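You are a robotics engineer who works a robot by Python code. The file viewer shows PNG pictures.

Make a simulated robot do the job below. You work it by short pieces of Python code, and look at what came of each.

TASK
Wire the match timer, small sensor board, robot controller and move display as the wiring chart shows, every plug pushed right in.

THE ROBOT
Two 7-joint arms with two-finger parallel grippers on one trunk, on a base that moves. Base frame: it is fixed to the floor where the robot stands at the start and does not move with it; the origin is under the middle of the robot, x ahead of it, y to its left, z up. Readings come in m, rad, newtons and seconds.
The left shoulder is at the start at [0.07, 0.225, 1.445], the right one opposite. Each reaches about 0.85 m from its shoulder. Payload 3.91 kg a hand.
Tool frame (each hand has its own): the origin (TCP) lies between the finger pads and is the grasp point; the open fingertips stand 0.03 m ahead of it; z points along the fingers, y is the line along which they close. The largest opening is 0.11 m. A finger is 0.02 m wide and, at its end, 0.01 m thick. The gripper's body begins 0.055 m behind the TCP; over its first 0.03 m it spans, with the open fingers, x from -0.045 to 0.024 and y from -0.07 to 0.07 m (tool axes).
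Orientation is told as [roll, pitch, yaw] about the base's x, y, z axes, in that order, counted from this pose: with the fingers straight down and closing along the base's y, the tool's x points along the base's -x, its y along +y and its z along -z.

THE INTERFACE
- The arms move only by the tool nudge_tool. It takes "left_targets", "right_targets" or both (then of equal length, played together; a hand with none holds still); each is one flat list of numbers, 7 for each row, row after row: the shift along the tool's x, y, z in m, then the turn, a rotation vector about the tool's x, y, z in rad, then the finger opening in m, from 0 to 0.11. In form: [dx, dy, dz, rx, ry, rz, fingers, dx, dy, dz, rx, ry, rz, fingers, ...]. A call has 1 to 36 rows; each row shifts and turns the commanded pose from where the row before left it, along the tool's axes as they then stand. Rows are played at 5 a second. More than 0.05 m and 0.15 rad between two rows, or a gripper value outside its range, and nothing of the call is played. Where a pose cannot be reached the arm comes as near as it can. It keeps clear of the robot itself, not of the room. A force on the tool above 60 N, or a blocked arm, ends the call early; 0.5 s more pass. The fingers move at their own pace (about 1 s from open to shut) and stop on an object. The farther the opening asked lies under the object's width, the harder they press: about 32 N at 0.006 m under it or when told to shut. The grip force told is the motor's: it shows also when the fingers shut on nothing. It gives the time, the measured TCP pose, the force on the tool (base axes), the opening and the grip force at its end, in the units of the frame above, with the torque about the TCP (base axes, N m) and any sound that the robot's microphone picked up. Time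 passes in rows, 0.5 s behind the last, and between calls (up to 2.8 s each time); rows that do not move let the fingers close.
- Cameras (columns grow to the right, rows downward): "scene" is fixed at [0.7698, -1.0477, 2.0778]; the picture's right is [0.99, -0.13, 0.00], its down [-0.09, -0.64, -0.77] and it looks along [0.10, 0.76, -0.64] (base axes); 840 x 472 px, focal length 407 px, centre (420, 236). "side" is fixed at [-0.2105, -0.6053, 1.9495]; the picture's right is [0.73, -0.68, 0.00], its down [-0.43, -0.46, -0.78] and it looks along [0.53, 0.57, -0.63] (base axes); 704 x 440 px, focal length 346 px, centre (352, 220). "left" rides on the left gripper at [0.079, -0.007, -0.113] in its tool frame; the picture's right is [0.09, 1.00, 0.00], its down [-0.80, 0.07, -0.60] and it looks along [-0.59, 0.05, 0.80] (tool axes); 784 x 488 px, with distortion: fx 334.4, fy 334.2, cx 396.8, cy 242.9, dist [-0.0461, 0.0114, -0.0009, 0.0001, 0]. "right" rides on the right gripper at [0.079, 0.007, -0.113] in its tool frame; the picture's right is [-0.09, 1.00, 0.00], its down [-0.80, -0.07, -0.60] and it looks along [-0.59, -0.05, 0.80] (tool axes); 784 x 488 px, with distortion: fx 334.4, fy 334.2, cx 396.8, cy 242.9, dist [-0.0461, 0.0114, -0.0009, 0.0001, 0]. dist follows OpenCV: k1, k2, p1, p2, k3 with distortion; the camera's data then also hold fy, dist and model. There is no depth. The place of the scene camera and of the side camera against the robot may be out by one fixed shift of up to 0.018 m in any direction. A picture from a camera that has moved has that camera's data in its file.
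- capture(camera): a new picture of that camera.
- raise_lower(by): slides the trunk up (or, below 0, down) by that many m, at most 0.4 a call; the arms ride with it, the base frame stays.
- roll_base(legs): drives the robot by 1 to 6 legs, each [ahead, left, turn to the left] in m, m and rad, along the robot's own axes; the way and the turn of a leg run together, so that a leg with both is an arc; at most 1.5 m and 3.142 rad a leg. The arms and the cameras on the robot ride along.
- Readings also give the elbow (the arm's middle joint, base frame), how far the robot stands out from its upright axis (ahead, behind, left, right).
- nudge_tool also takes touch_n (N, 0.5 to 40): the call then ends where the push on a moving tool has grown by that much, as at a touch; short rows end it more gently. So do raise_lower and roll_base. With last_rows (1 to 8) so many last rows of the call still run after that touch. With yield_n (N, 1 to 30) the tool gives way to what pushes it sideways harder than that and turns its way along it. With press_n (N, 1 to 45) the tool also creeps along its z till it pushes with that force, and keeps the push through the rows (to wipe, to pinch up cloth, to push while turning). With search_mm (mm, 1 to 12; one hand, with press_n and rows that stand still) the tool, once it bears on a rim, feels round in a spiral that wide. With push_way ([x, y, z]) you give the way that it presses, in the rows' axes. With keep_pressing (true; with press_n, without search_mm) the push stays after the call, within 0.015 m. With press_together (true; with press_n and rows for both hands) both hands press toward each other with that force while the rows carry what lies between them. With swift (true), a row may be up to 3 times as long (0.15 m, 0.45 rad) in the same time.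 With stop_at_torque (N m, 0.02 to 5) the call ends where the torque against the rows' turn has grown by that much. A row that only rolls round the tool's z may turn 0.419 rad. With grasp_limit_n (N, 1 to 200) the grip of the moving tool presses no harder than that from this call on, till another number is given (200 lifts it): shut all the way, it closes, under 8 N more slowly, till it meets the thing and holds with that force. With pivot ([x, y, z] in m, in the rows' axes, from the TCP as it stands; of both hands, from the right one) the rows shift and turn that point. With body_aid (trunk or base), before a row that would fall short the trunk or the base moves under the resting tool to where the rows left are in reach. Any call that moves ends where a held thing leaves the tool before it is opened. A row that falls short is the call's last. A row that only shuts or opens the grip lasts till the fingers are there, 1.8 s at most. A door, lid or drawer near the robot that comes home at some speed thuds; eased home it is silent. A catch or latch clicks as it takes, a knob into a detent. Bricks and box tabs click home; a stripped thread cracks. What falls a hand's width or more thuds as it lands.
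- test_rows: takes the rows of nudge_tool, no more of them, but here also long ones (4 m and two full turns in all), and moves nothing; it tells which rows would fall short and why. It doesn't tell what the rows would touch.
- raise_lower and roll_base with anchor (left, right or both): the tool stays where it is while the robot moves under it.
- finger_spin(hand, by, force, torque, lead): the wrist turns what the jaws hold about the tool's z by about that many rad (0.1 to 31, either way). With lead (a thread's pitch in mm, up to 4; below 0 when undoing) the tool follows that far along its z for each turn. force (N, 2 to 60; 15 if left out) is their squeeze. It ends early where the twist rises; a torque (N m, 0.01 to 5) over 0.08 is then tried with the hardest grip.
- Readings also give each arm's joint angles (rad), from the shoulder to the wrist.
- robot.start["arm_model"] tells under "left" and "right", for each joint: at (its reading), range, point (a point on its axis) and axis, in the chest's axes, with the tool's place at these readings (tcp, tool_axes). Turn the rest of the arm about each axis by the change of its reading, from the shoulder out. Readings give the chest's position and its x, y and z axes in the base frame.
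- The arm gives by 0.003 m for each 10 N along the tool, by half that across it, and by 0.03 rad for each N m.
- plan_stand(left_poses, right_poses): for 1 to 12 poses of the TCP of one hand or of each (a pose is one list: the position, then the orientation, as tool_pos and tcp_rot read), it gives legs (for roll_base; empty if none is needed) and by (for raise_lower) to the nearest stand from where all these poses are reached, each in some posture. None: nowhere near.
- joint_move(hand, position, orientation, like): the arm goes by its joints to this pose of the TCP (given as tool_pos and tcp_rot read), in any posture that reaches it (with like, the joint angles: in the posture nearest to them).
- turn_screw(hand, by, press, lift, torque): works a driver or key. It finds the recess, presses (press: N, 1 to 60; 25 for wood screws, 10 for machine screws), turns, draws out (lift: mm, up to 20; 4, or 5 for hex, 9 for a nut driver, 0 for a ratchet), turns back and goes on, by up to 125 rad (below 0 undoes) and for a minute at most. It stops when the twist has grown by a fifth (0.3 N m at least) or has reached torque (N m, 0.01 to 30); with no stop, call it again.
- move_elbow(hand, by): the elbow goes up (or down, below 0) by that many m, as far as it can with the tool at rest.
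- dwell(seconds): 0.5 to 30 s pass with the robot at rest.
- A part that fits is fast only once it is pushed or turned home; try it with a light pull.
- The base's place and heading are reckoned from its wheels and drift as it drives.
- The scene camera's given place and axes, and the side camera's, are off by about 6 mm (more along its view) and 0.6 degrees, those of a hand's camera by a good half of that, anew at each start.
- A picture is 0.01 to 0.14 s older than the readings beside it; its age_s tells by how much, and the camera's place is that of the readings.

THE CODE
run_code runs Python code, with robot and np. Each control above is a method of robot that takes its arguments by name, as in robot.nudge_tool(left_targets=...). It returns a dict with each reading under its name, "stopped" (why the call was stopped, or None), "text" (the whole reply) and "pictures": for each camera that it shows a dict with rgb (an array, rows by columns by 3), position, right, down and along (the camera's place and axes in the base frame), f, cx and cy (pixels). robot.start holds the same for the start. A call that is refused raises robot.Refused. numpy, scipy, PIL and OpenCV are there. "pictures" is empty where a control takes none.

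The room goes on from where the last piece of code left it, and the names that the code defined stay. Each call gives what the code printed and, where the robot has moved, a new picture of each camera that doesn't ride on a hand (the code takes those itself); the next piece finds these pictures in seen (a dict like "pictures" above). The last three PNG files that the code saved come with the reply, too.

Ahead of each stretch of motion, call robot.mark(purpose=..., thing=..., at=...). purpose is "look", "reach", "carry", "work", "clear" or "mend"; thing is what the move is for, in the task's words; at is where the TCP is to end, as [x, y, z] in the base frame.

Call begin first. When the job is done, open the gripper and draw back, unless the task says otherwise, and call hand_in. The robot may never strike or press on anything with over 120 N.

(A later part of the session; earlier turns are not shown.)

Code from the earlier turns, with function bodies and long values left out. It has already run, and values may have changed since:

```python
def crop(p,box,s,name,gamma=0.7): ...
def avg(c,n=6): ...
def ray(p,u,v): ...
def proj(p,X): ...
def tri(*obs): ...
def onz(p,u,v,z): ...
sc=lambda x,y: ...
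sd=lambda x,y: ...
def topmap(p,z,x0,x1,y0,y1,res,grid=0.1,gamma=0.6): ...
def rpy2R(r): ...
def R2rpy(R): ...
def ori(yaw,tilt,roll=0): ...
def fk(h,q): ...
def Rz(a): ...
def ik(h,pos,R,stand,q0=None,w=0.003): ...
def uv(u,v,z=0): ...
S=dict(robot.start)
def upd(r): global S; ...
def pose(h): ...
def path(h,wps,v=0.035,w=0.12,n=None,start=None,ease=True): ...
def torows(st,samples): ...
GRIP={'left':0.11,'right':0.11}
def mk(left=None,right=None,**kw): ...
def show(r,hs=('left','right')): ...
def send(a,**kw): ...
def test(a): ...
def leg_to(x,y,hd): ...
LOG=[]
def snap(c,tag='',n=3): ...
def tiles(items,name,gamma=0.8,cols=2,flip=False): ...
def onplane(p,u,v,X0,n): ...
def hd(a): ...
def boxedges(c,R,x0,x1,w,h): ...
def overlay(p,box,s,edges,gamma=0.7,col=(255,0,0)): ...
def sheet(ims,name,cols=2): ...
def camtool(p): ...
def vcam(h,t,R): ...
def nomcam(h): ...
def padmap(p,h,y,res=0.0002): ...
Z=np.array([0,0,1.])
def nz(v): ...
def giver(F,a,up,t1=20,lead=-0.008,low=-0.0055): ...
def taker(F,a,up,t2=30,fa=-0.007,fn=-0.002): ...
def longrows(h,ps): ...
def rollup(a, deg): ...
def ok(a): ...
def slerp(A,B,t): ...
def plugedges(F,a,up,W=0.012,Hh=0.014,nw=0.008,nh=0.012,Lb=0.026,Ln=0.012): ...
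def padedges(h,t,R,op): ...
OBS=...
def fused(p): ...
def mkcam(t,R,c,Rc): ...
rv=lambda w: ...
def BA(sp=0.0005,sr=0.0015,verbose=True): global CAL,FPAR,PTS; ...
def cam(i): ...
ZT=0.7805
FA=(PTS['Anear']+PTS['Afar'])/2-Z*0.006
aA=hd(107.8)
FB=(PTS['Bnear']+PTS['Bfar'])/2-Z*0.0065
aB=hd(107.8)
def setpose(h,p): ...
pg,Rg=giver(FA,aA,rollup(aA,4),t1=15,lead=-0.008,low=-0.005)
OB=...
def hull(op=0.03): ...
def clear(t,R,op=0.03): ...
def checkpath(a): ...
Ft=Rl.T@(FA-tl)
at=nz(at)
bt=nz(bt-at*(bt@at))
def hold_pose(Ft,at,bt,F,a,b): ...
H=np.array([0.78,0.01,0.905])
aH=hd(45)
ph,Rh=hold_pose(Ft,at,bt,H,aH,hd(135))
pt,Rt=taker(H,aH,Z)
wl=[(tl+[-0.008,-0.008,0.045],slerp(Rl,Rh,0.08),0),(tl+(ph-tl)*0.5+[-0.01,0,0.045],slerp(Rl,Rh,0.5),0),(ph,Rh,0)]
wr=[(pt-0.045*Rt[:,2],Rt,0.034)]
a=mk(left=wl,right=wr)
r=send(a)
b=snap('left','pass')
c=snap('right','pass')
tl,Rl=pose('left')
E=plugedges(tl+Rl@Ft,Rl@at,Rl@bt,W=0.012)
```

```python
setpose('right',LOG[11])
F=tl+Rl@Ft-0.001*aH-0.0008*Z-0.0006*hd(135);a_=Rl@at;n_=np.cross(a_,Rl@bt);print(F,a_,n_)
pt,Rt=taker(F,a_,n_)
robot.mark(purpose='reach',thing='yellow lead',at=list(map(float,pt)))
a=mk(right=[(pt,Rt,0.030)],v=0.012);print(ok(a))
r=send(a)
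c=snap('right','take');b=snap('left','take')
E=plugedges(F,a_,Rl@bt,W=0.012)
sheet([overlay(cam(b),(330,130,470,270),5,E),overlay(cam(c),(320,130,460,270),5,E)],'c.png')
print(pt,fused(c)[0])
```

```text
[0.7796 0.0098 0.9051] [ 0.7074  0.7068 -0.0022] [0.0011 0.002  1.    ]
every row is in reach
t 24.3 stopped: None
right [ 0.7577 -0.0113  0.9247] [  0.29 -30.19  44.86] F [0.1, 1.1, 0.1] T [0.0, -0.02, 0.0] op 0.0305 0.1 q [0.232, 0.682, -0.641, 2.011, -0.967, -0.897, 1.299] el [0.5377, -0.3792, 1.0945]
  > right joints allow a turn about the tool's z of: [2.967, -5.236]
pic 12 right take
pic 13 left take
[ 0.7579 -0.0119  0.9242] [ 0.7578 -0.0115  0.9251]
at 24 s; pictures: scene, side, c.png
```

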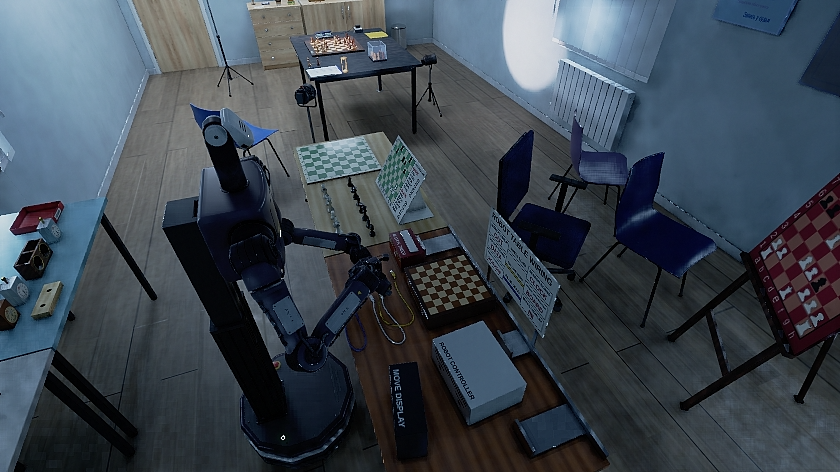

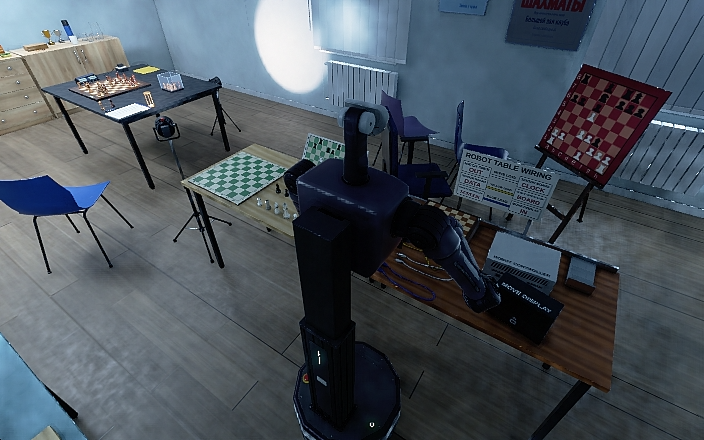

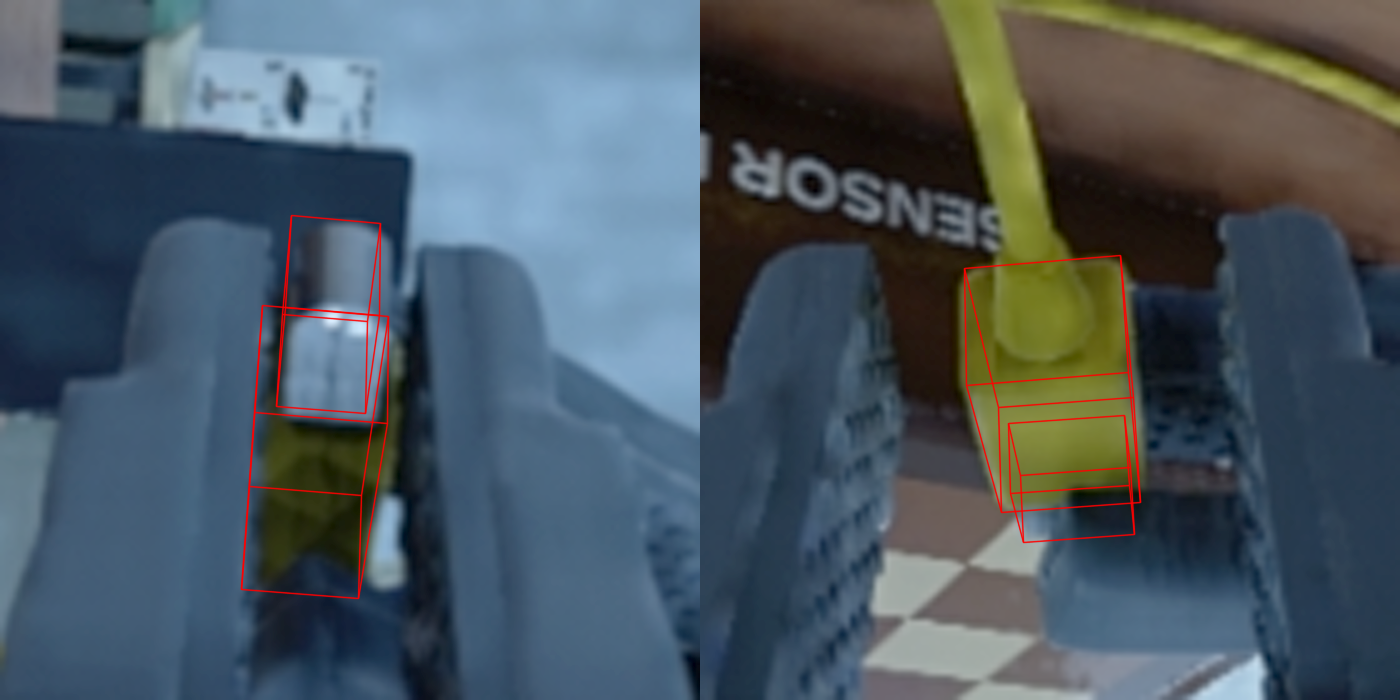

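```python
robot.mark(purpose='carry',thing='yellow lead',at=list(map(float,pt)))
r=send({'right_targets':[0,0,0,0,0,0,0.0]})
r=send({'left_targets':[0,0,0,0,0,0,0.028]})
show(r,['right'])
c=snap('right','held');setpose('right',c);tr,Rr_=pose('right')
Fr=Rr_.T@(F-tr);ar=Rr_.T@a_;nr=Rr_.T@n_;print(Fr,ar,nr)
Fr[1]=0;ar[1]=0;ar=nz(ar);nr[1]=0;nr=nz(nr-ar*(nr@ar))
def heldedges(p,Fr,ar,nr,W=0.014,Hh=0.012,nw=0.012,nh=0.008,Lb=0.025,Ln=0.012):
    t,R=p.get('adj',fused(p));return plugedges(t+R@Fr,R@ar,R@nr,W,Hh,nw,nh,Lb,Ln)
sheet([overlay(cam(c),(340,150,440,250),9,heldedges(c,Fr,ar,nr))],'c.png')
```

```text
t 25.3 stopped: None
right [ 0.758  -0.0116  0.925 ] [  0.29 -30.25  44.81] F [0.8, -1.2, -0.2] T [-0.03, 0.02, -0.05] op 0.0139 32.0 q [0.232, 0.682, -0.639, 2.011, -0.972, -0.897, 1.302] el [0.5378, -0.3741, 1.0975]
  > right joints allow a turn about the tool's z of: [2.967, -5.236]
t 26.1 stopped: None
left [0.7666 0.0362 0.9059] [  89.95   -0.17 -150.  ] F [-0.1, 0.2, 0.0] T [-0.01, -0.01, 0.02] op 0.0277 0.0 q [0.101, 0.061, -0.19, 1.173, -1.126, 0.209, -1.813] el [0.3705, 0.2487, 1.0261]
  > left joints allow a turn about the tool's z of: [2.793, -2.094]
t 26.1 stopped: None
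right [ 0.7576 -0.0111  0.925 ] [  0.34 -30.14  44.92] F [0.3, -0.9, 0.1] T [0.0, 0.01, -0.01] op 0.0139 31.8 q [0.232, 0.682, -0.639, 2.011, -0.972, -0.897, 1.302] el [0.5378, -0.3741, 1.0975]
  > left joints allow a turn about the tool's z of: [2.793, -2.094]
pic 14 right held
[-0.0161 -0.0007  0.0328] [-0.8635 -0.0015  0.5043] [-0.5043  0.0062 -0.8635]
at 26 s; pictures: scene, side, c.png
```

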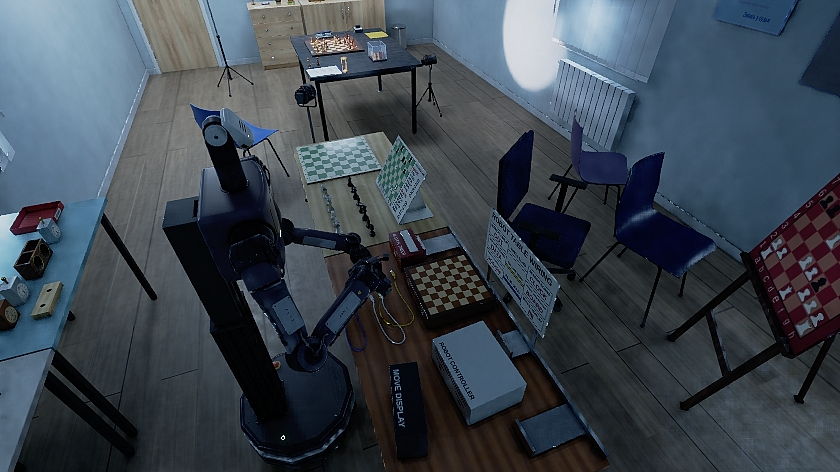

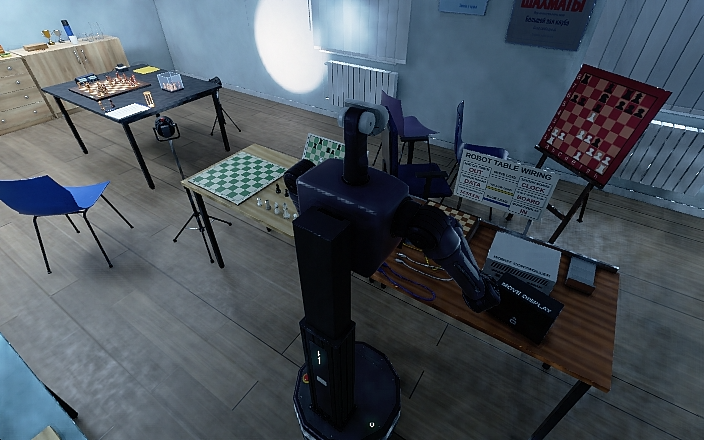

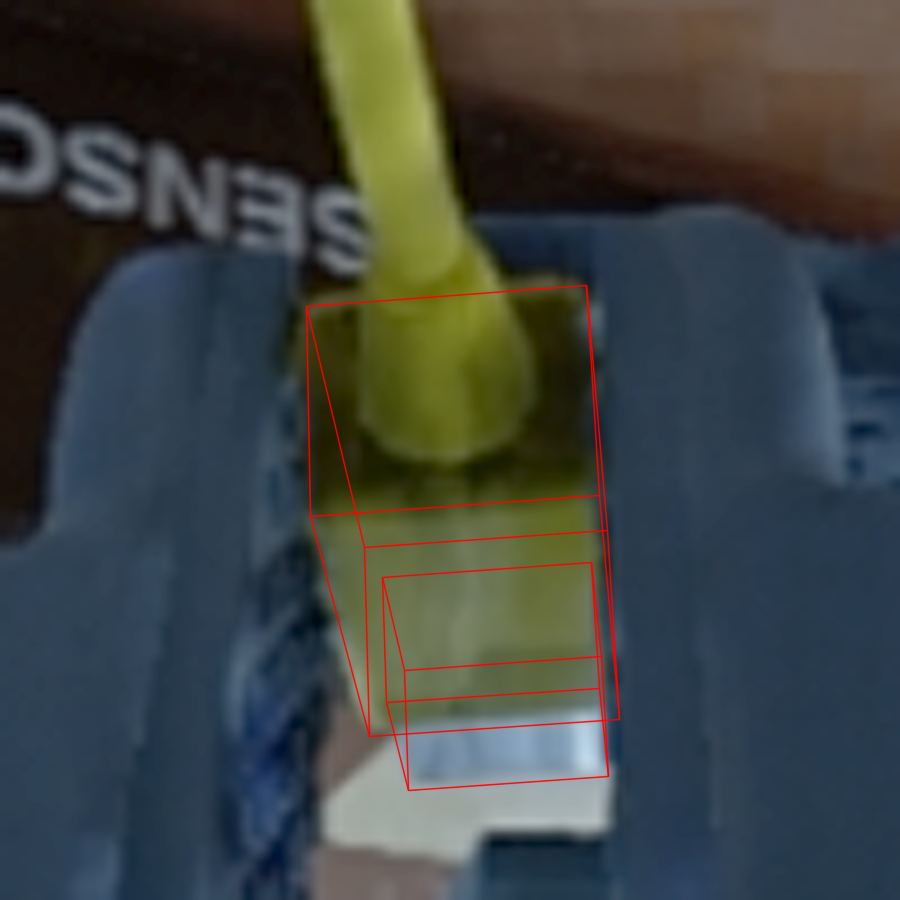

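```python
DA=PTS['DATA'];aD=hd(13.7)
pi_,Ri=hold_pose(Fr,ar,nr,DA-aD*0.024,aD,Z)
tl,Rl=pose('left')
pgB,RgB=giver(FB,aB,rollup(aB,10),t1=15)
back=tl-0.045*Rl[:,2]+0.008*a_
wl=[(back,Rl,0.028),(back+(pgB+Z*0.075-back)*0.5+[-0.015,0,0.02],slerp(Rl,RgB,0.5),0.026),(pgB+Z*0.075,RgB,0.026)]
wr=[(tr+0.02*hd(-45),Rr_,0),(pi_-aD*0.03+Z*0.03,slerp(Rr_,Ri,0.8),0),(pi_,Ri,0)]
a=mk(left=wl,right=wr);checkpath(a);print(clear(pgB,RgB),clear(pi_+aD*0.024,Ri,0.014))
robot.mark(purpose='carry',thing='yellow lead to the sensor board DATA socket',at=list(map(float,pi_)))
if ok(a).startswith('every'):
    r=send(a)
    c=snap('right','preDATA');b=snap('left','overB')
    def sockedges(c,a,w=0.0128,h=0.009):
        l=np.cross(Z,a);P4=[c+l*sx*w/2+Z*sz*h/2 for sx,sz in((-1,-1),(1,-1),(1,1),(-1,1))]
        return [(P4[i],P4[(i+1)%4]) for i in range(4)]
    crop(b,(0,0,784,488),1.3,'a.png',0.8);crop(c,(0,0,784,488),1.3,'b.png',0.8)
    sheet([overlay(cam(c),(340,170,450,290),8,heldedges(c,Fr,ar,nr)+sockedges(DA,aD))],'c.png')
```

```text
left {'table': (0.051, 2), 'timer': (0.017, 18), 'board': (0.044, 18), 'ctrl': (0.277, 1), 'disp': (0.355, 1)}
right {'table': (0.024, 18), 'timer': (0.199, 18), 'board': (0.03, 18), 'ctrl': (0.096, 18), 'disp': (0.174, 13)}
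18 rows: every row is in reach
{'table': np.float64(-0.0018836246872312445), 'timer': np.float64(0.001900889777665532), 'board': np.float64(0.03817941215844463), 'ctrl': np.float64(0.41412927508999353), 'disp': np.float64(0.49269518447913224)} {'table': np.float64(0.02406411303488376), 'timer': np.float64(0.1943618709745407), 'board': np.float64(0.006343100489839548), 'ctrl': np.float64(0.09490953278498122), 'disp': np.float64(0.19037032182386515)}
t 30.2 stopped: None
left [0.7924 0.2076 0.8888] [ 10.2  -15.07 -75.17] F [-0.2, -0.4, 0.0] T [-0.01, -0.01, 0.02] op 0.0257 0.1 q [0.271, -0.127, 0.148, 1.447, -1.271, -1.45, -0.36] el [0.4297, 0.2089, 1.0408]
right [ 0.8462 -0.0634  0.8362] [ -0.23 -30.02  13.75] F [0.5, -0.4, -0.4] T [0.04, 0.0, -0.02] op 0.0139 32.4 q [0.244, 0.616, -0.737, 1.658, -0.412, -0.977, 1.237] el [0.5393, -0.3602, 1.084]
  > left joints allow a turn about the tool's z of: [3.491, -0.175]
  > right joints allow a turn about the tool's z of: [2.618, -5.585]
pic 15 right preDATA
pic 16 left overB
at 30 s; pictures: scene, side, a.png, b.png, c.png
```

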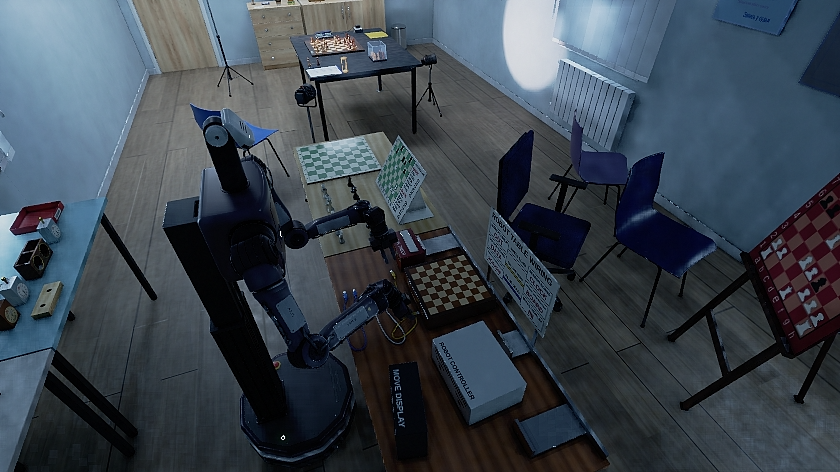

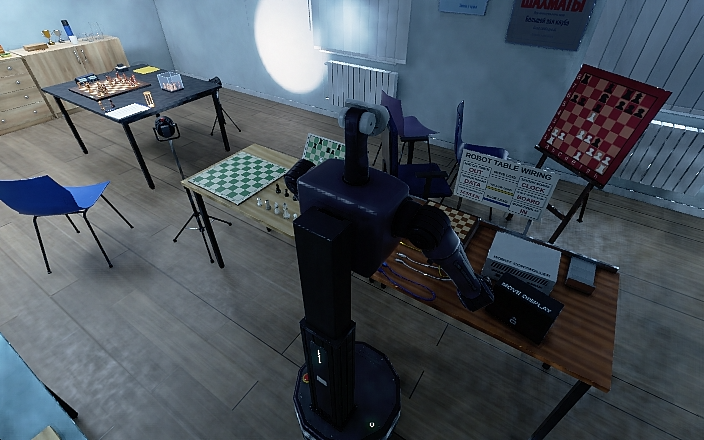

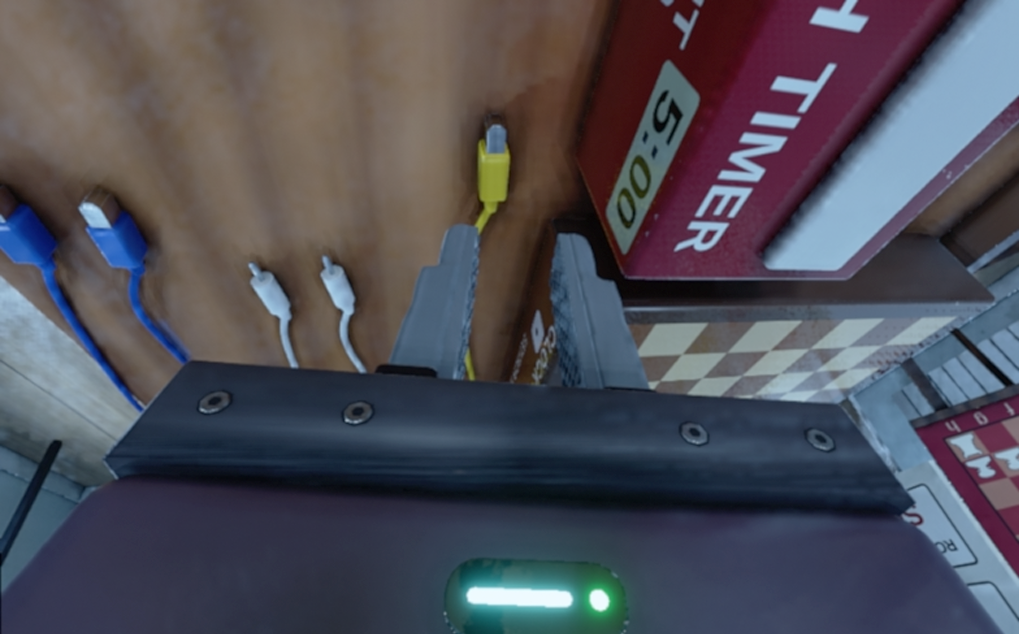

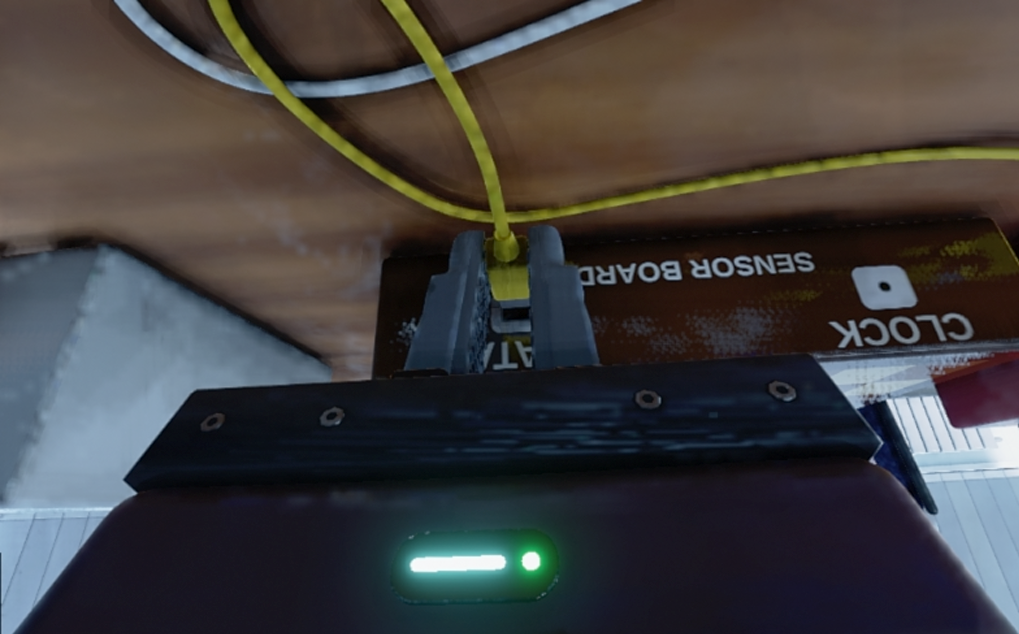

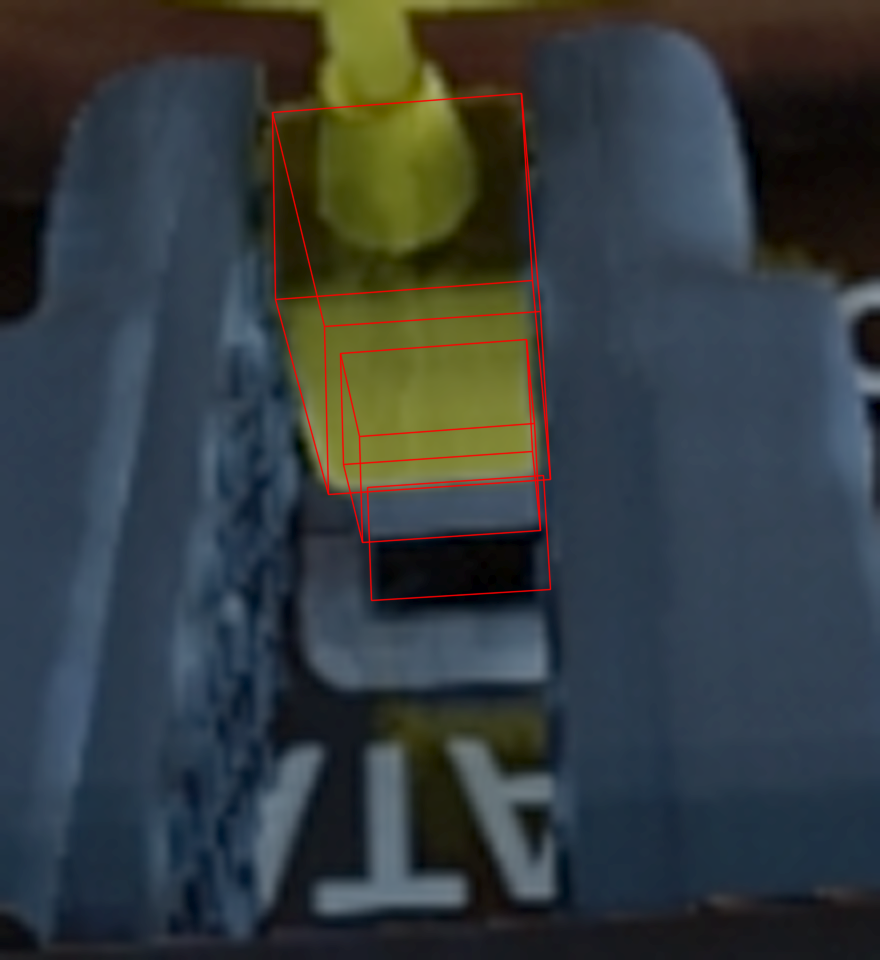

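```python
setpose('right',LOG[15])
def plugF(h,Fr):
    t,R=pose(h);return t+R@Fr
def rel(h,Fr,sock,a):
    d=plugF(h,Fr)-sock;return np.round(np.array([d@a,d@np.cross(Z,a),d[2]])*1000,1)
print(rel('right',Fr,DA,aD))
def shiftrows(h,ds,g=None):
    t,R=pose(h);rows=[]
    for d in ds: rows+=list(map(float,R.T@np.array(d)))+[0,0,0,GRIP[h] if g is None else g]
    return {h+'_targets':rows}
d=DA+Z*0.0011-aD*0.016-plugF('right',Fr)
robot.mark(purpose='work',thing='yellow lead into the sensor board DATA socket',at=list(map(float,pose('right')[0]+aD*0.024)))
r=send(shiftrows('right',[d*0.6,d*0.4]+[aD*0.0015]*12),touch_n=5)
print(rel('right',Fr,DA,aD),np.array(r['right_wrist_force'])@aD)
c=snap('right','inDATA1')
sheet([overlay(cam(c),(340,170,450,290),8,heldedges(c,Fr,ar,nr)+sockedges(DA,aD))],'c.png')
print(proj(cam(15),PTS['CLOCK']),proj(cam(c),PTS['CLOCK']))
tiles([(LOG[15],(650,190,750,250),6),(c,(670,175,770,235),6)],'b.png')
```

```text
[-23.5   0.2   1.2]
t 33.0 stopped: stopped in row 12 (right hand): the force on the tool changed by as much as was asked; the commanded pose now lies on the row's line, as far along as the tool got
right [ 0.8632 -0.0599  0.8356] [ -0.23 -30.02  13.75] F [-0.7, 1.0, -0.2] T [-0.02, 0.04, -0.06] op 0.0139 32.5 q [0.283, 0.579, -0.724, 1.593, -0.431, -0.967, 1.22] el [0.5456, -0.3485, 1.0786]
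  > right joints allow a turn about the tool's z of: [2.618, -5.585]
  > stopped in row 12 (right hand): the force on the tool changed by as much as was asked; the commanded pose now lies on the row's line, as far along as the tool got
[-6.3 -0.2 -0.1] -0.44324623793273354
pic 17 right inDATA1
[[678.4969 218.8658]] [[703.6961 203.5007]]
at 33 s; pictures: scene, side, c.png, b.png
```

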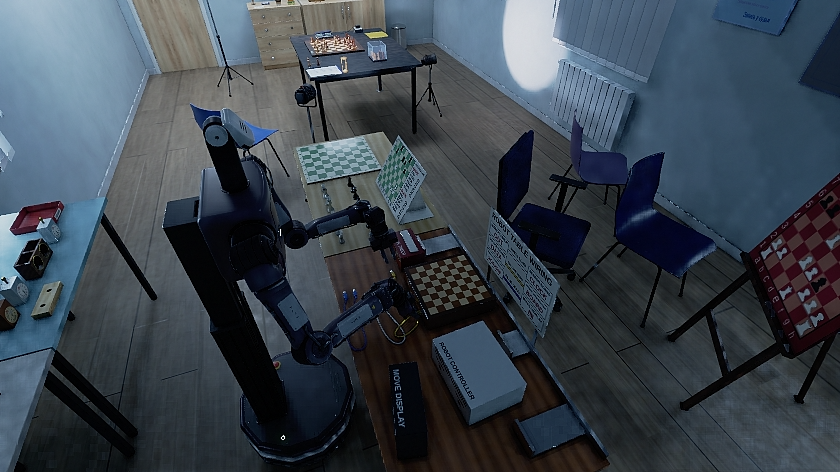

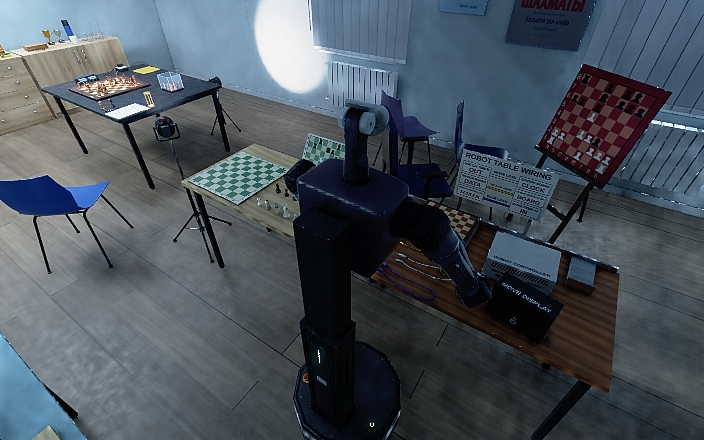

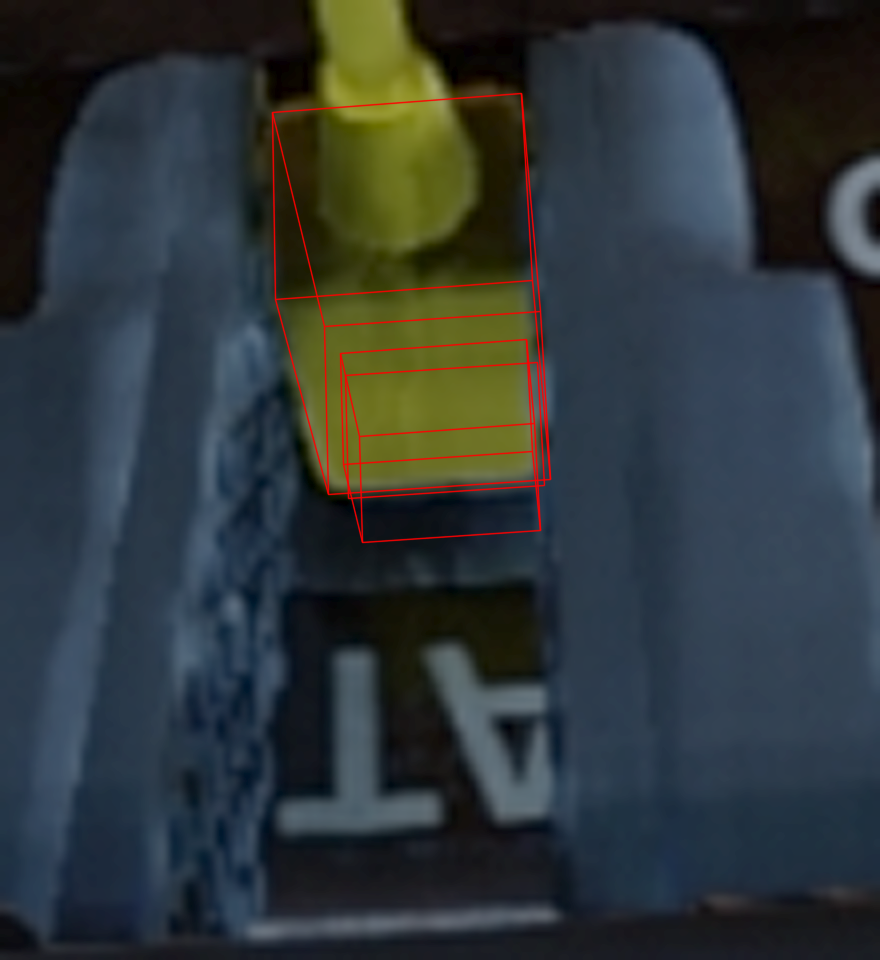

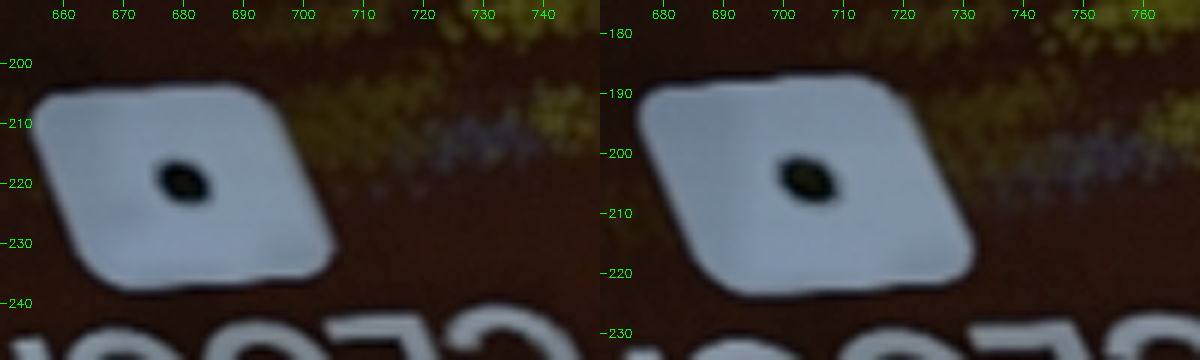

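```python
r=send(shiftrows('right',[aD*0.0015]*6+[aD*0]*2),touch_n=22)
print(rel('right',Fr,DA,aD),np.array(r['right_wrist_force'])@aD)
c=snap('right','inDATA2')
def blob(p,q,rad=9,dark=True):
    x,y=np.round(q).astype(int);g=p['rgb'][y-rad:y+rad+1,x-rad:x+rad+1].astype(float).mean(2)
    th=(np.median(g)+g.min())/2;w=np.clip(th-g,0,None);yy,xx=np.mgrid[-rad:rad+1,-rad:rad+1]
    return np.array([x+(w*xx).sum()/w.sum(),y+(w*yy).sum()/w.sum()])
for i in(15,17,18):
    q=proj(cam(i),PTS['CLOCK'])[0];q2=blob(LOG[i],q);print(i,q,q2,(onz(cam(i),*q2,0.8156)-PTS['CLOCK'])*1000)
sheet([overlay(cam(c),(340,170,450,290),8,heldedges(c,Fr,ar,nr)+sockedges(DA,aD),gamma=0.5)],'c.png')
crop(c,(0,0,784,488),1.3,'b.png',0.7)
```

```text
t 34.8 stopped: None
right [ 0.869  -0.06    0.8356] [ -0.34 -29.97  13.92] F [-7.8, -1.5, 4.4] T [0.05, -0.01, 0.0] op 0.0139 31.9 q [0.298, 0.564, -0.719, 1.567, -0.443, -0.962, 1.211] el [0.5503, -0.3423, 1.0776]
  > right joints allow a turn about the tool's z of: [2.618, -5.585]
  > heard: snap
[-0.7 -1.6 -0.1] -7.933340355080068
pic 18 right inDATA2
15 [678.4969 218.8658] [680.1235 219.9969] [1.0914 2.3731 0.0337]
17 [703.6961 203.5007] [704.1539 204.6997] [1.0093 1.5316 0.0337]
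18 [711.9306 199.6168] [711.2849 200.7589] [0.9692 0.797  0.0337]
at 35 s; pictures: scene, side, c.png, b.png
```

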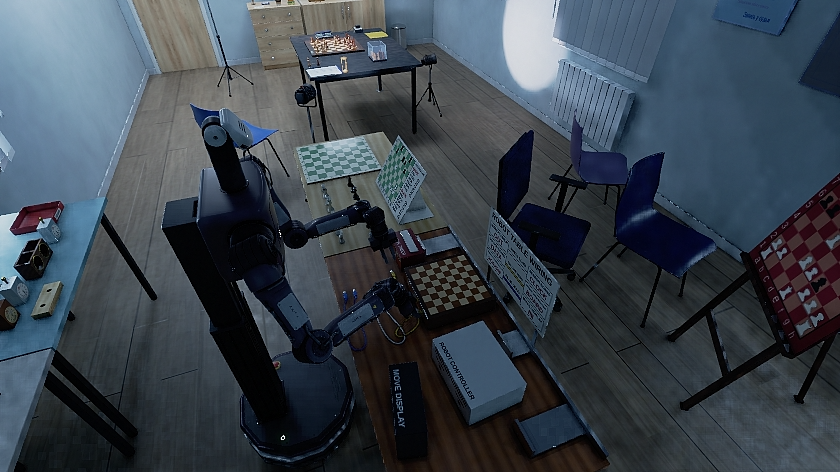

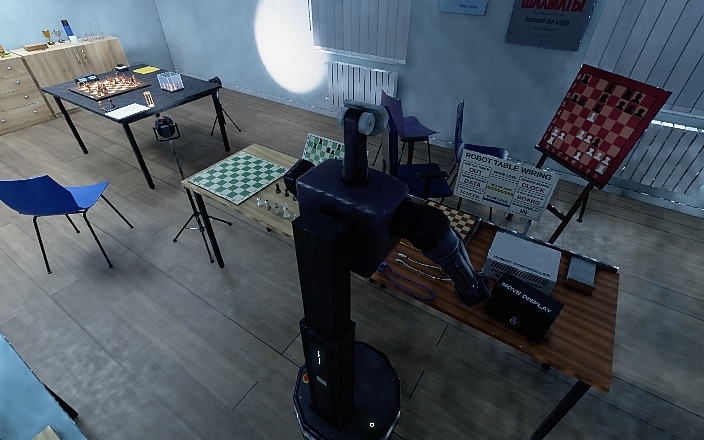

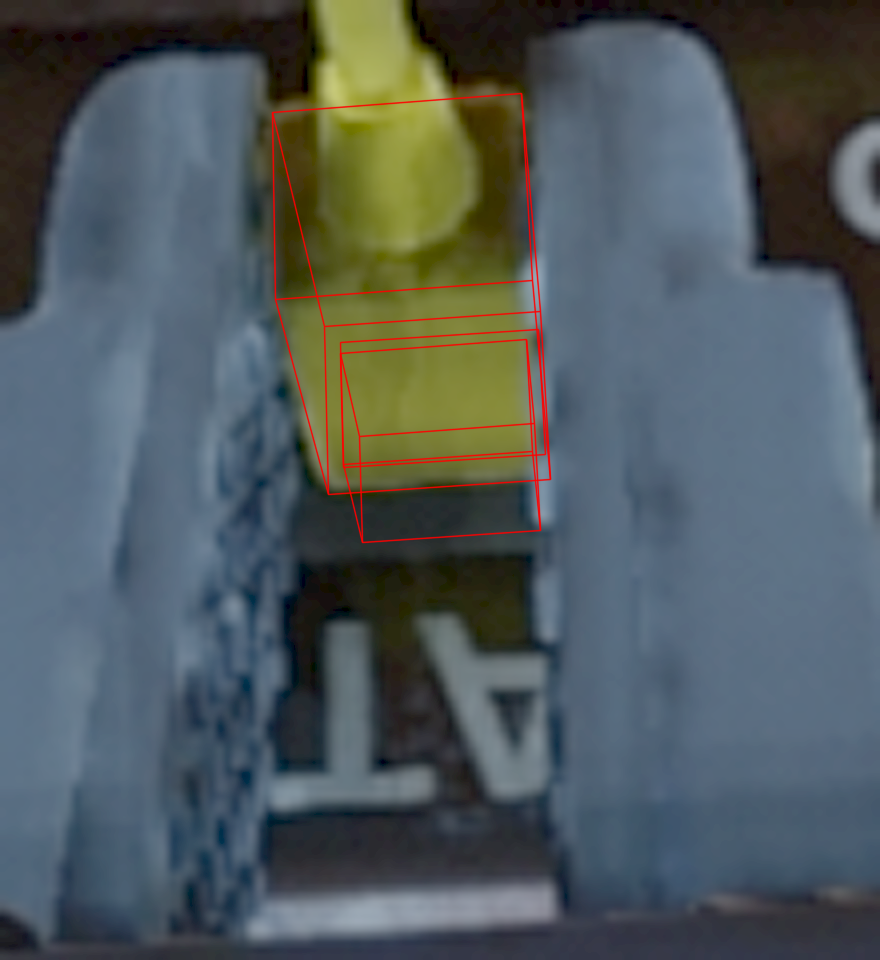

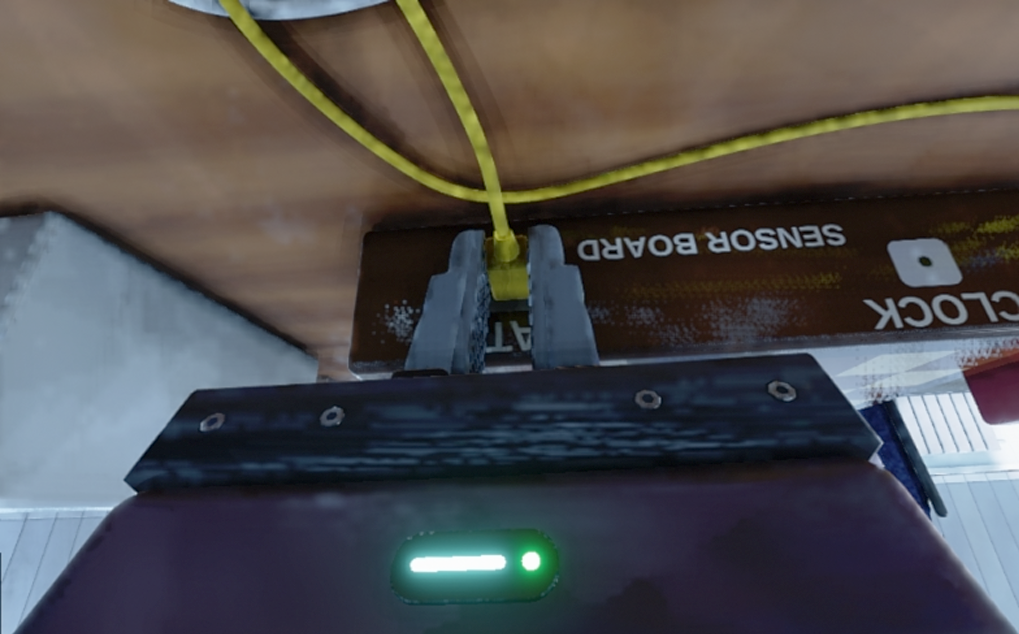

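```python
r=send(shiftrows('right',[-aD*0.0024,-aD*0.0022,aD*0,aD*0,aD*0]))
print(rel('right',Fr,DA,aD),np.array(r['right_wrist_force'])@aD)
c=snap('right','pullDATA')
for i in(18,19): print(blob(LOG[i],(711,201)))
b=LOG[16]
E=plugedges(FB,aB,Z,W=0.012,Lb=0.025)
sheet([overlay(cam(b),(330,75,430,185),8,E)],'c.png')
```

```text
t 35.8 stopped: None
right [ 0.8689 -0.0599  0.8354] [ -0.17 -30.31  13.75] F [2.5, 0.2, 1.5] T [0.05, -0.09, 0.0] op 0.0139 31.9 q [0.291, 0.572, -0.726, 1.58, -0.426, -0.96, 1.21] el [0.5454, -0.3448, 1.0793]
  > right joints allow a turn about the tool's z of: [2.618, -5.585]
[-0.6 -1.5 -0.1] 2.4762404292072393
pic 19 right pullDATA
[711.2855 200.7588]
[712.1852 199.5622]
at 36 s; pictures: scene, side, c.png
```

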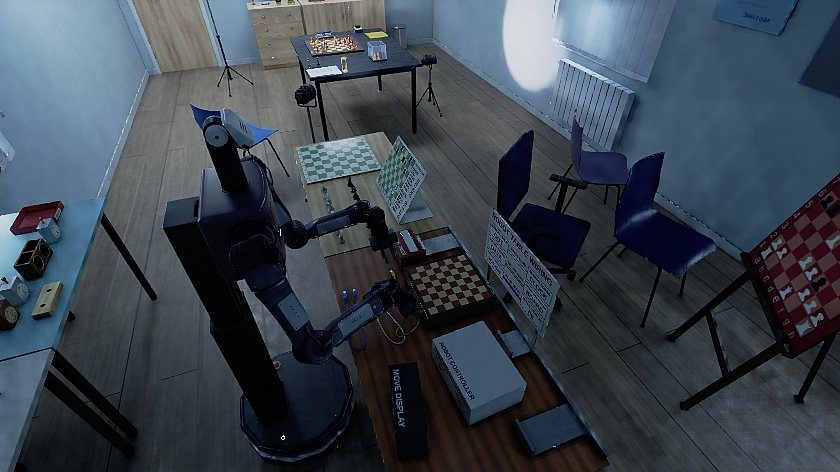

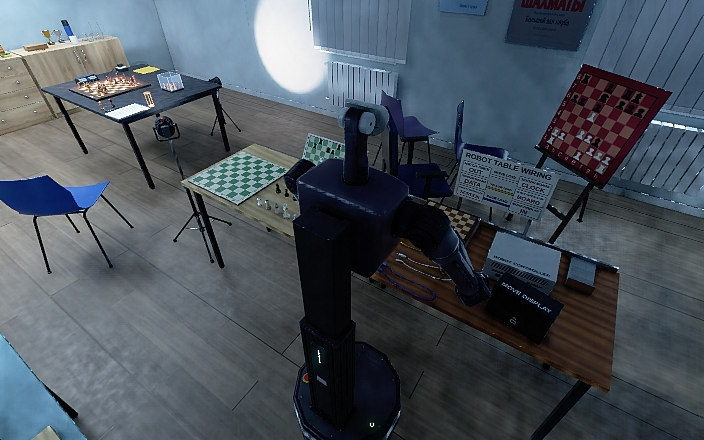

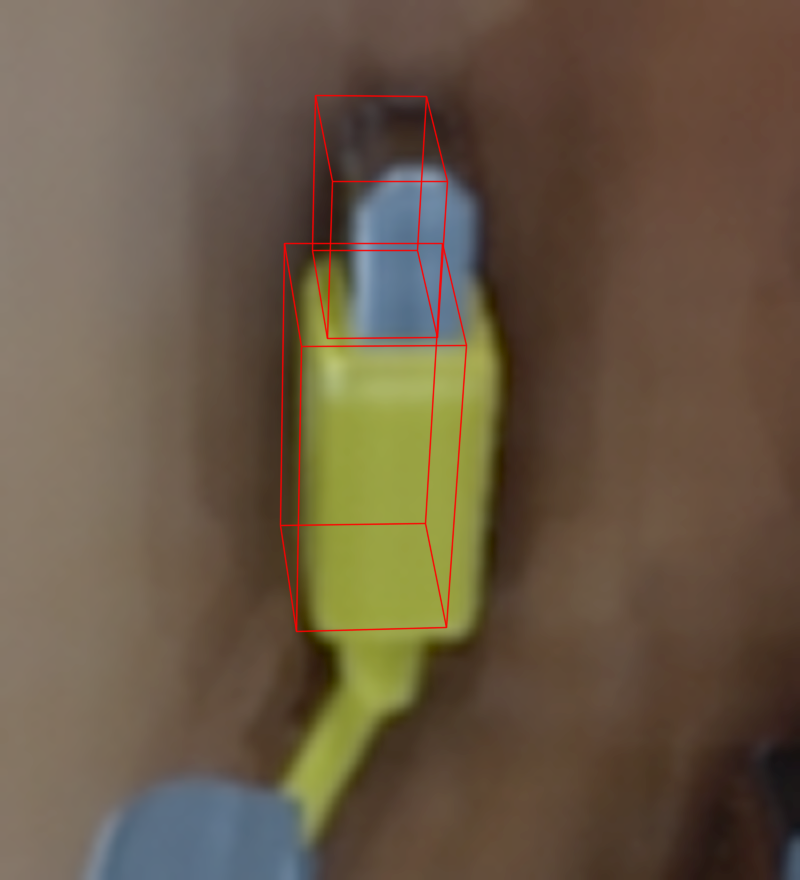

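```python
OBS['CLOCK'][15]=(680.1,220.0);OBS['CLOCK'][17]=(704.15,204.7)
for n in('dot1','dot2'):
    q=proj(cam(16),PTS[n])[0];print(n,q,blob(LOG[16],q,4))
print(proj(cam(16),[PTS['zero'],PTS['Tfoot'],PTS['w1tip'],PTS['w2tip'],PTS['CLOCK']]))
print(proj(cam(11),[PTS['DATA'],PTS['w1tip'],PTS['w2tip']]))
tiles([(LOG[16],(455,10,555,205),5),(LOG[16],(180,180,280,280),5),(LOG[11],(220,110,280,170),8)],'a.png',cols=3)
```

```text
dot1 [492.4893 104.4   ] [493.4077 103.9735]
dot2 [499.4246 115.8376] [502.4956 116.8611]
[[478.5096 159.0697]
 [514.627   10.8872]
 [189.8279 201.7666]
 [246.0025 197.2994]
 [411.1553 255.1335]]
[[249.0452 135.7667]
 [547.0923  45.739 ]
 [514.9909  85.6715]]
at 36 s; pictures: a.png
```

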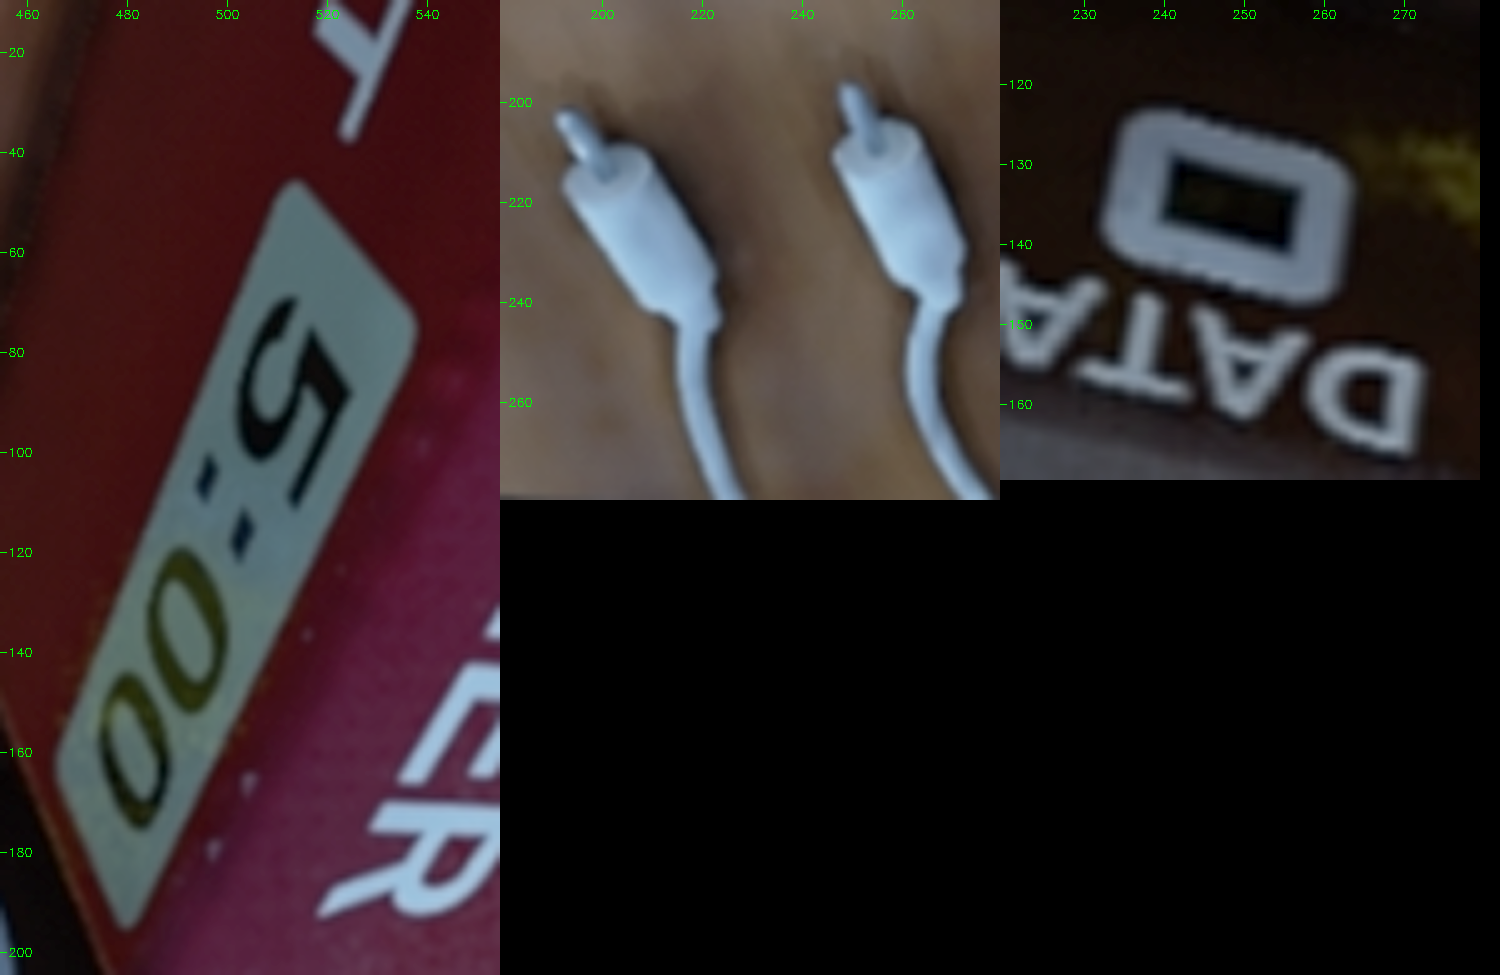

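```python
OBS['dot1'][16]=(495.8,105.3);OBS['dot2'][16]=(502.6,116.9);OBS['zero'][16]=(481.3,159.8);OBS['Tfoot'][16]=(518.3,13);OBS['w1tip'][16]=(191.7,201.8);OBS['w2tip'][16]=(248.7,196.3)
OBS['Btip'][16]=(381.3,95.6);OBS['Bnear'][16]=(373.7,118);OBS['Bfar'][16]=(387.7,118)
OBS['DATA'][11]=(248.3,135.2)
BA(sp=0.0006,sr=0.002)
```

```text
cost 39.279120042938544 cal [-4.8139  1.0539  6.226   0.3519 -0.2694 -5.1918 -3.296   1.3696  1.803  -0.6363 -0.8095 -6.0039] 
sd [0.5528 0.4306 0.954  2.3807 3.0091 2.051  0.6007 0.5319 0.9443 2.6359 3.3327 2.0103 0.1293 0.4124 1.0275] 
finger [-0.4077  1.7842 -0.5319]
[[ 0.0625  0.2165 -0.065  -0.3159 -0.1135  0.4926]
 [-0.3067 -0.1706 -0.1612 -0.0867  0.8544 -0.2949]
 [ 0.1054 -0.1373  0.1458  0.0627  0.1004  0.4855]
 [-0.305   0.2549  0.1484  0.2633  0.4201  0.4577]
 [ 0.1491 -0.0541  0.1878  0.7123 -0.6226  0.0174]
 [ 1.039   0.0122 -0.028   0.6743 -0.7697 -0.7692]
 [ 0.0411  0.2241  0.1115  0.3281 -0.2599  0.3955]
 [ 0.2418 -0.2788 -0.2503 -0.525  -0.0139 -0.4917]
 [-0.9903 -0.0387  0.0016 -0.9158  0.6585  0.9564]
 [-0.0223 -0.0253 -0.0928 -0.1747  0.0021  0.0416]]
{2: {'Tfoot': [1.0, -0.2]}, 3: {}, 4: {'Bcorner': [-0.1, 1.1]}, 5: {}, 6: {}, 7: {'Anear': [-0.1, -0.9]}, 11: {}, 15: {}, 16: {}, 17: {}}
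[[0.1, 0.1], [-0.3, -0.8], [-0.2, -0.5], [-0.5, 0.7], [0.2, 0.6], [-0.2, 0.3], [1.0, -0.7], [0.1, -0.5], [0.1, 1.5], [0.1, -0.1], [-0.1, -0.1]]
OUT [0.8192 0.2915 0.817 ]
Tfoot [0.822  0.2798 0.8317]
dot1 [0.8299 0.2481 0.8421]
dot2 [0.8299 0.248  0.851 ]
zero [0.8357 0.2245 0.8487]
w1tip [0.6967 0.0957 0.7861]
w2tip [0.7332 0.1101 0.7863]
Atip [0.7582 0.2008 0.7929]
Btip [0.7956 0.213  0.793 ]
Anear [0.7582 0.1873 0.7938]
Afar [0.7661 0.1897 0.7942]
Bnear [0.7958 0.1995 0.794 ]
Bfar [0.8036 0.2022 0.7942]
DATA [ 0.8987 -0.0513  0.8158]
CLOCK [0.8612 0.1046 0.8161]
Bcorner [0.7945 0.1982 0.7936]
at 36 s; pictures: none, as the robot has not moved
```

```python
tiles([(LOG[3],(0,55,300,340),4)],'a.png',0.55)
tiles([(LOG[6],(0,180,300,380),4)],'b.png',0.6)
tiles([(LOG[10],(270,0,430,230),5),(LOG[5],(0,180,130,440),4)],'c.png',0.55)
```

```text
at 36 s; pictures: a.png, b.png, c.png
```

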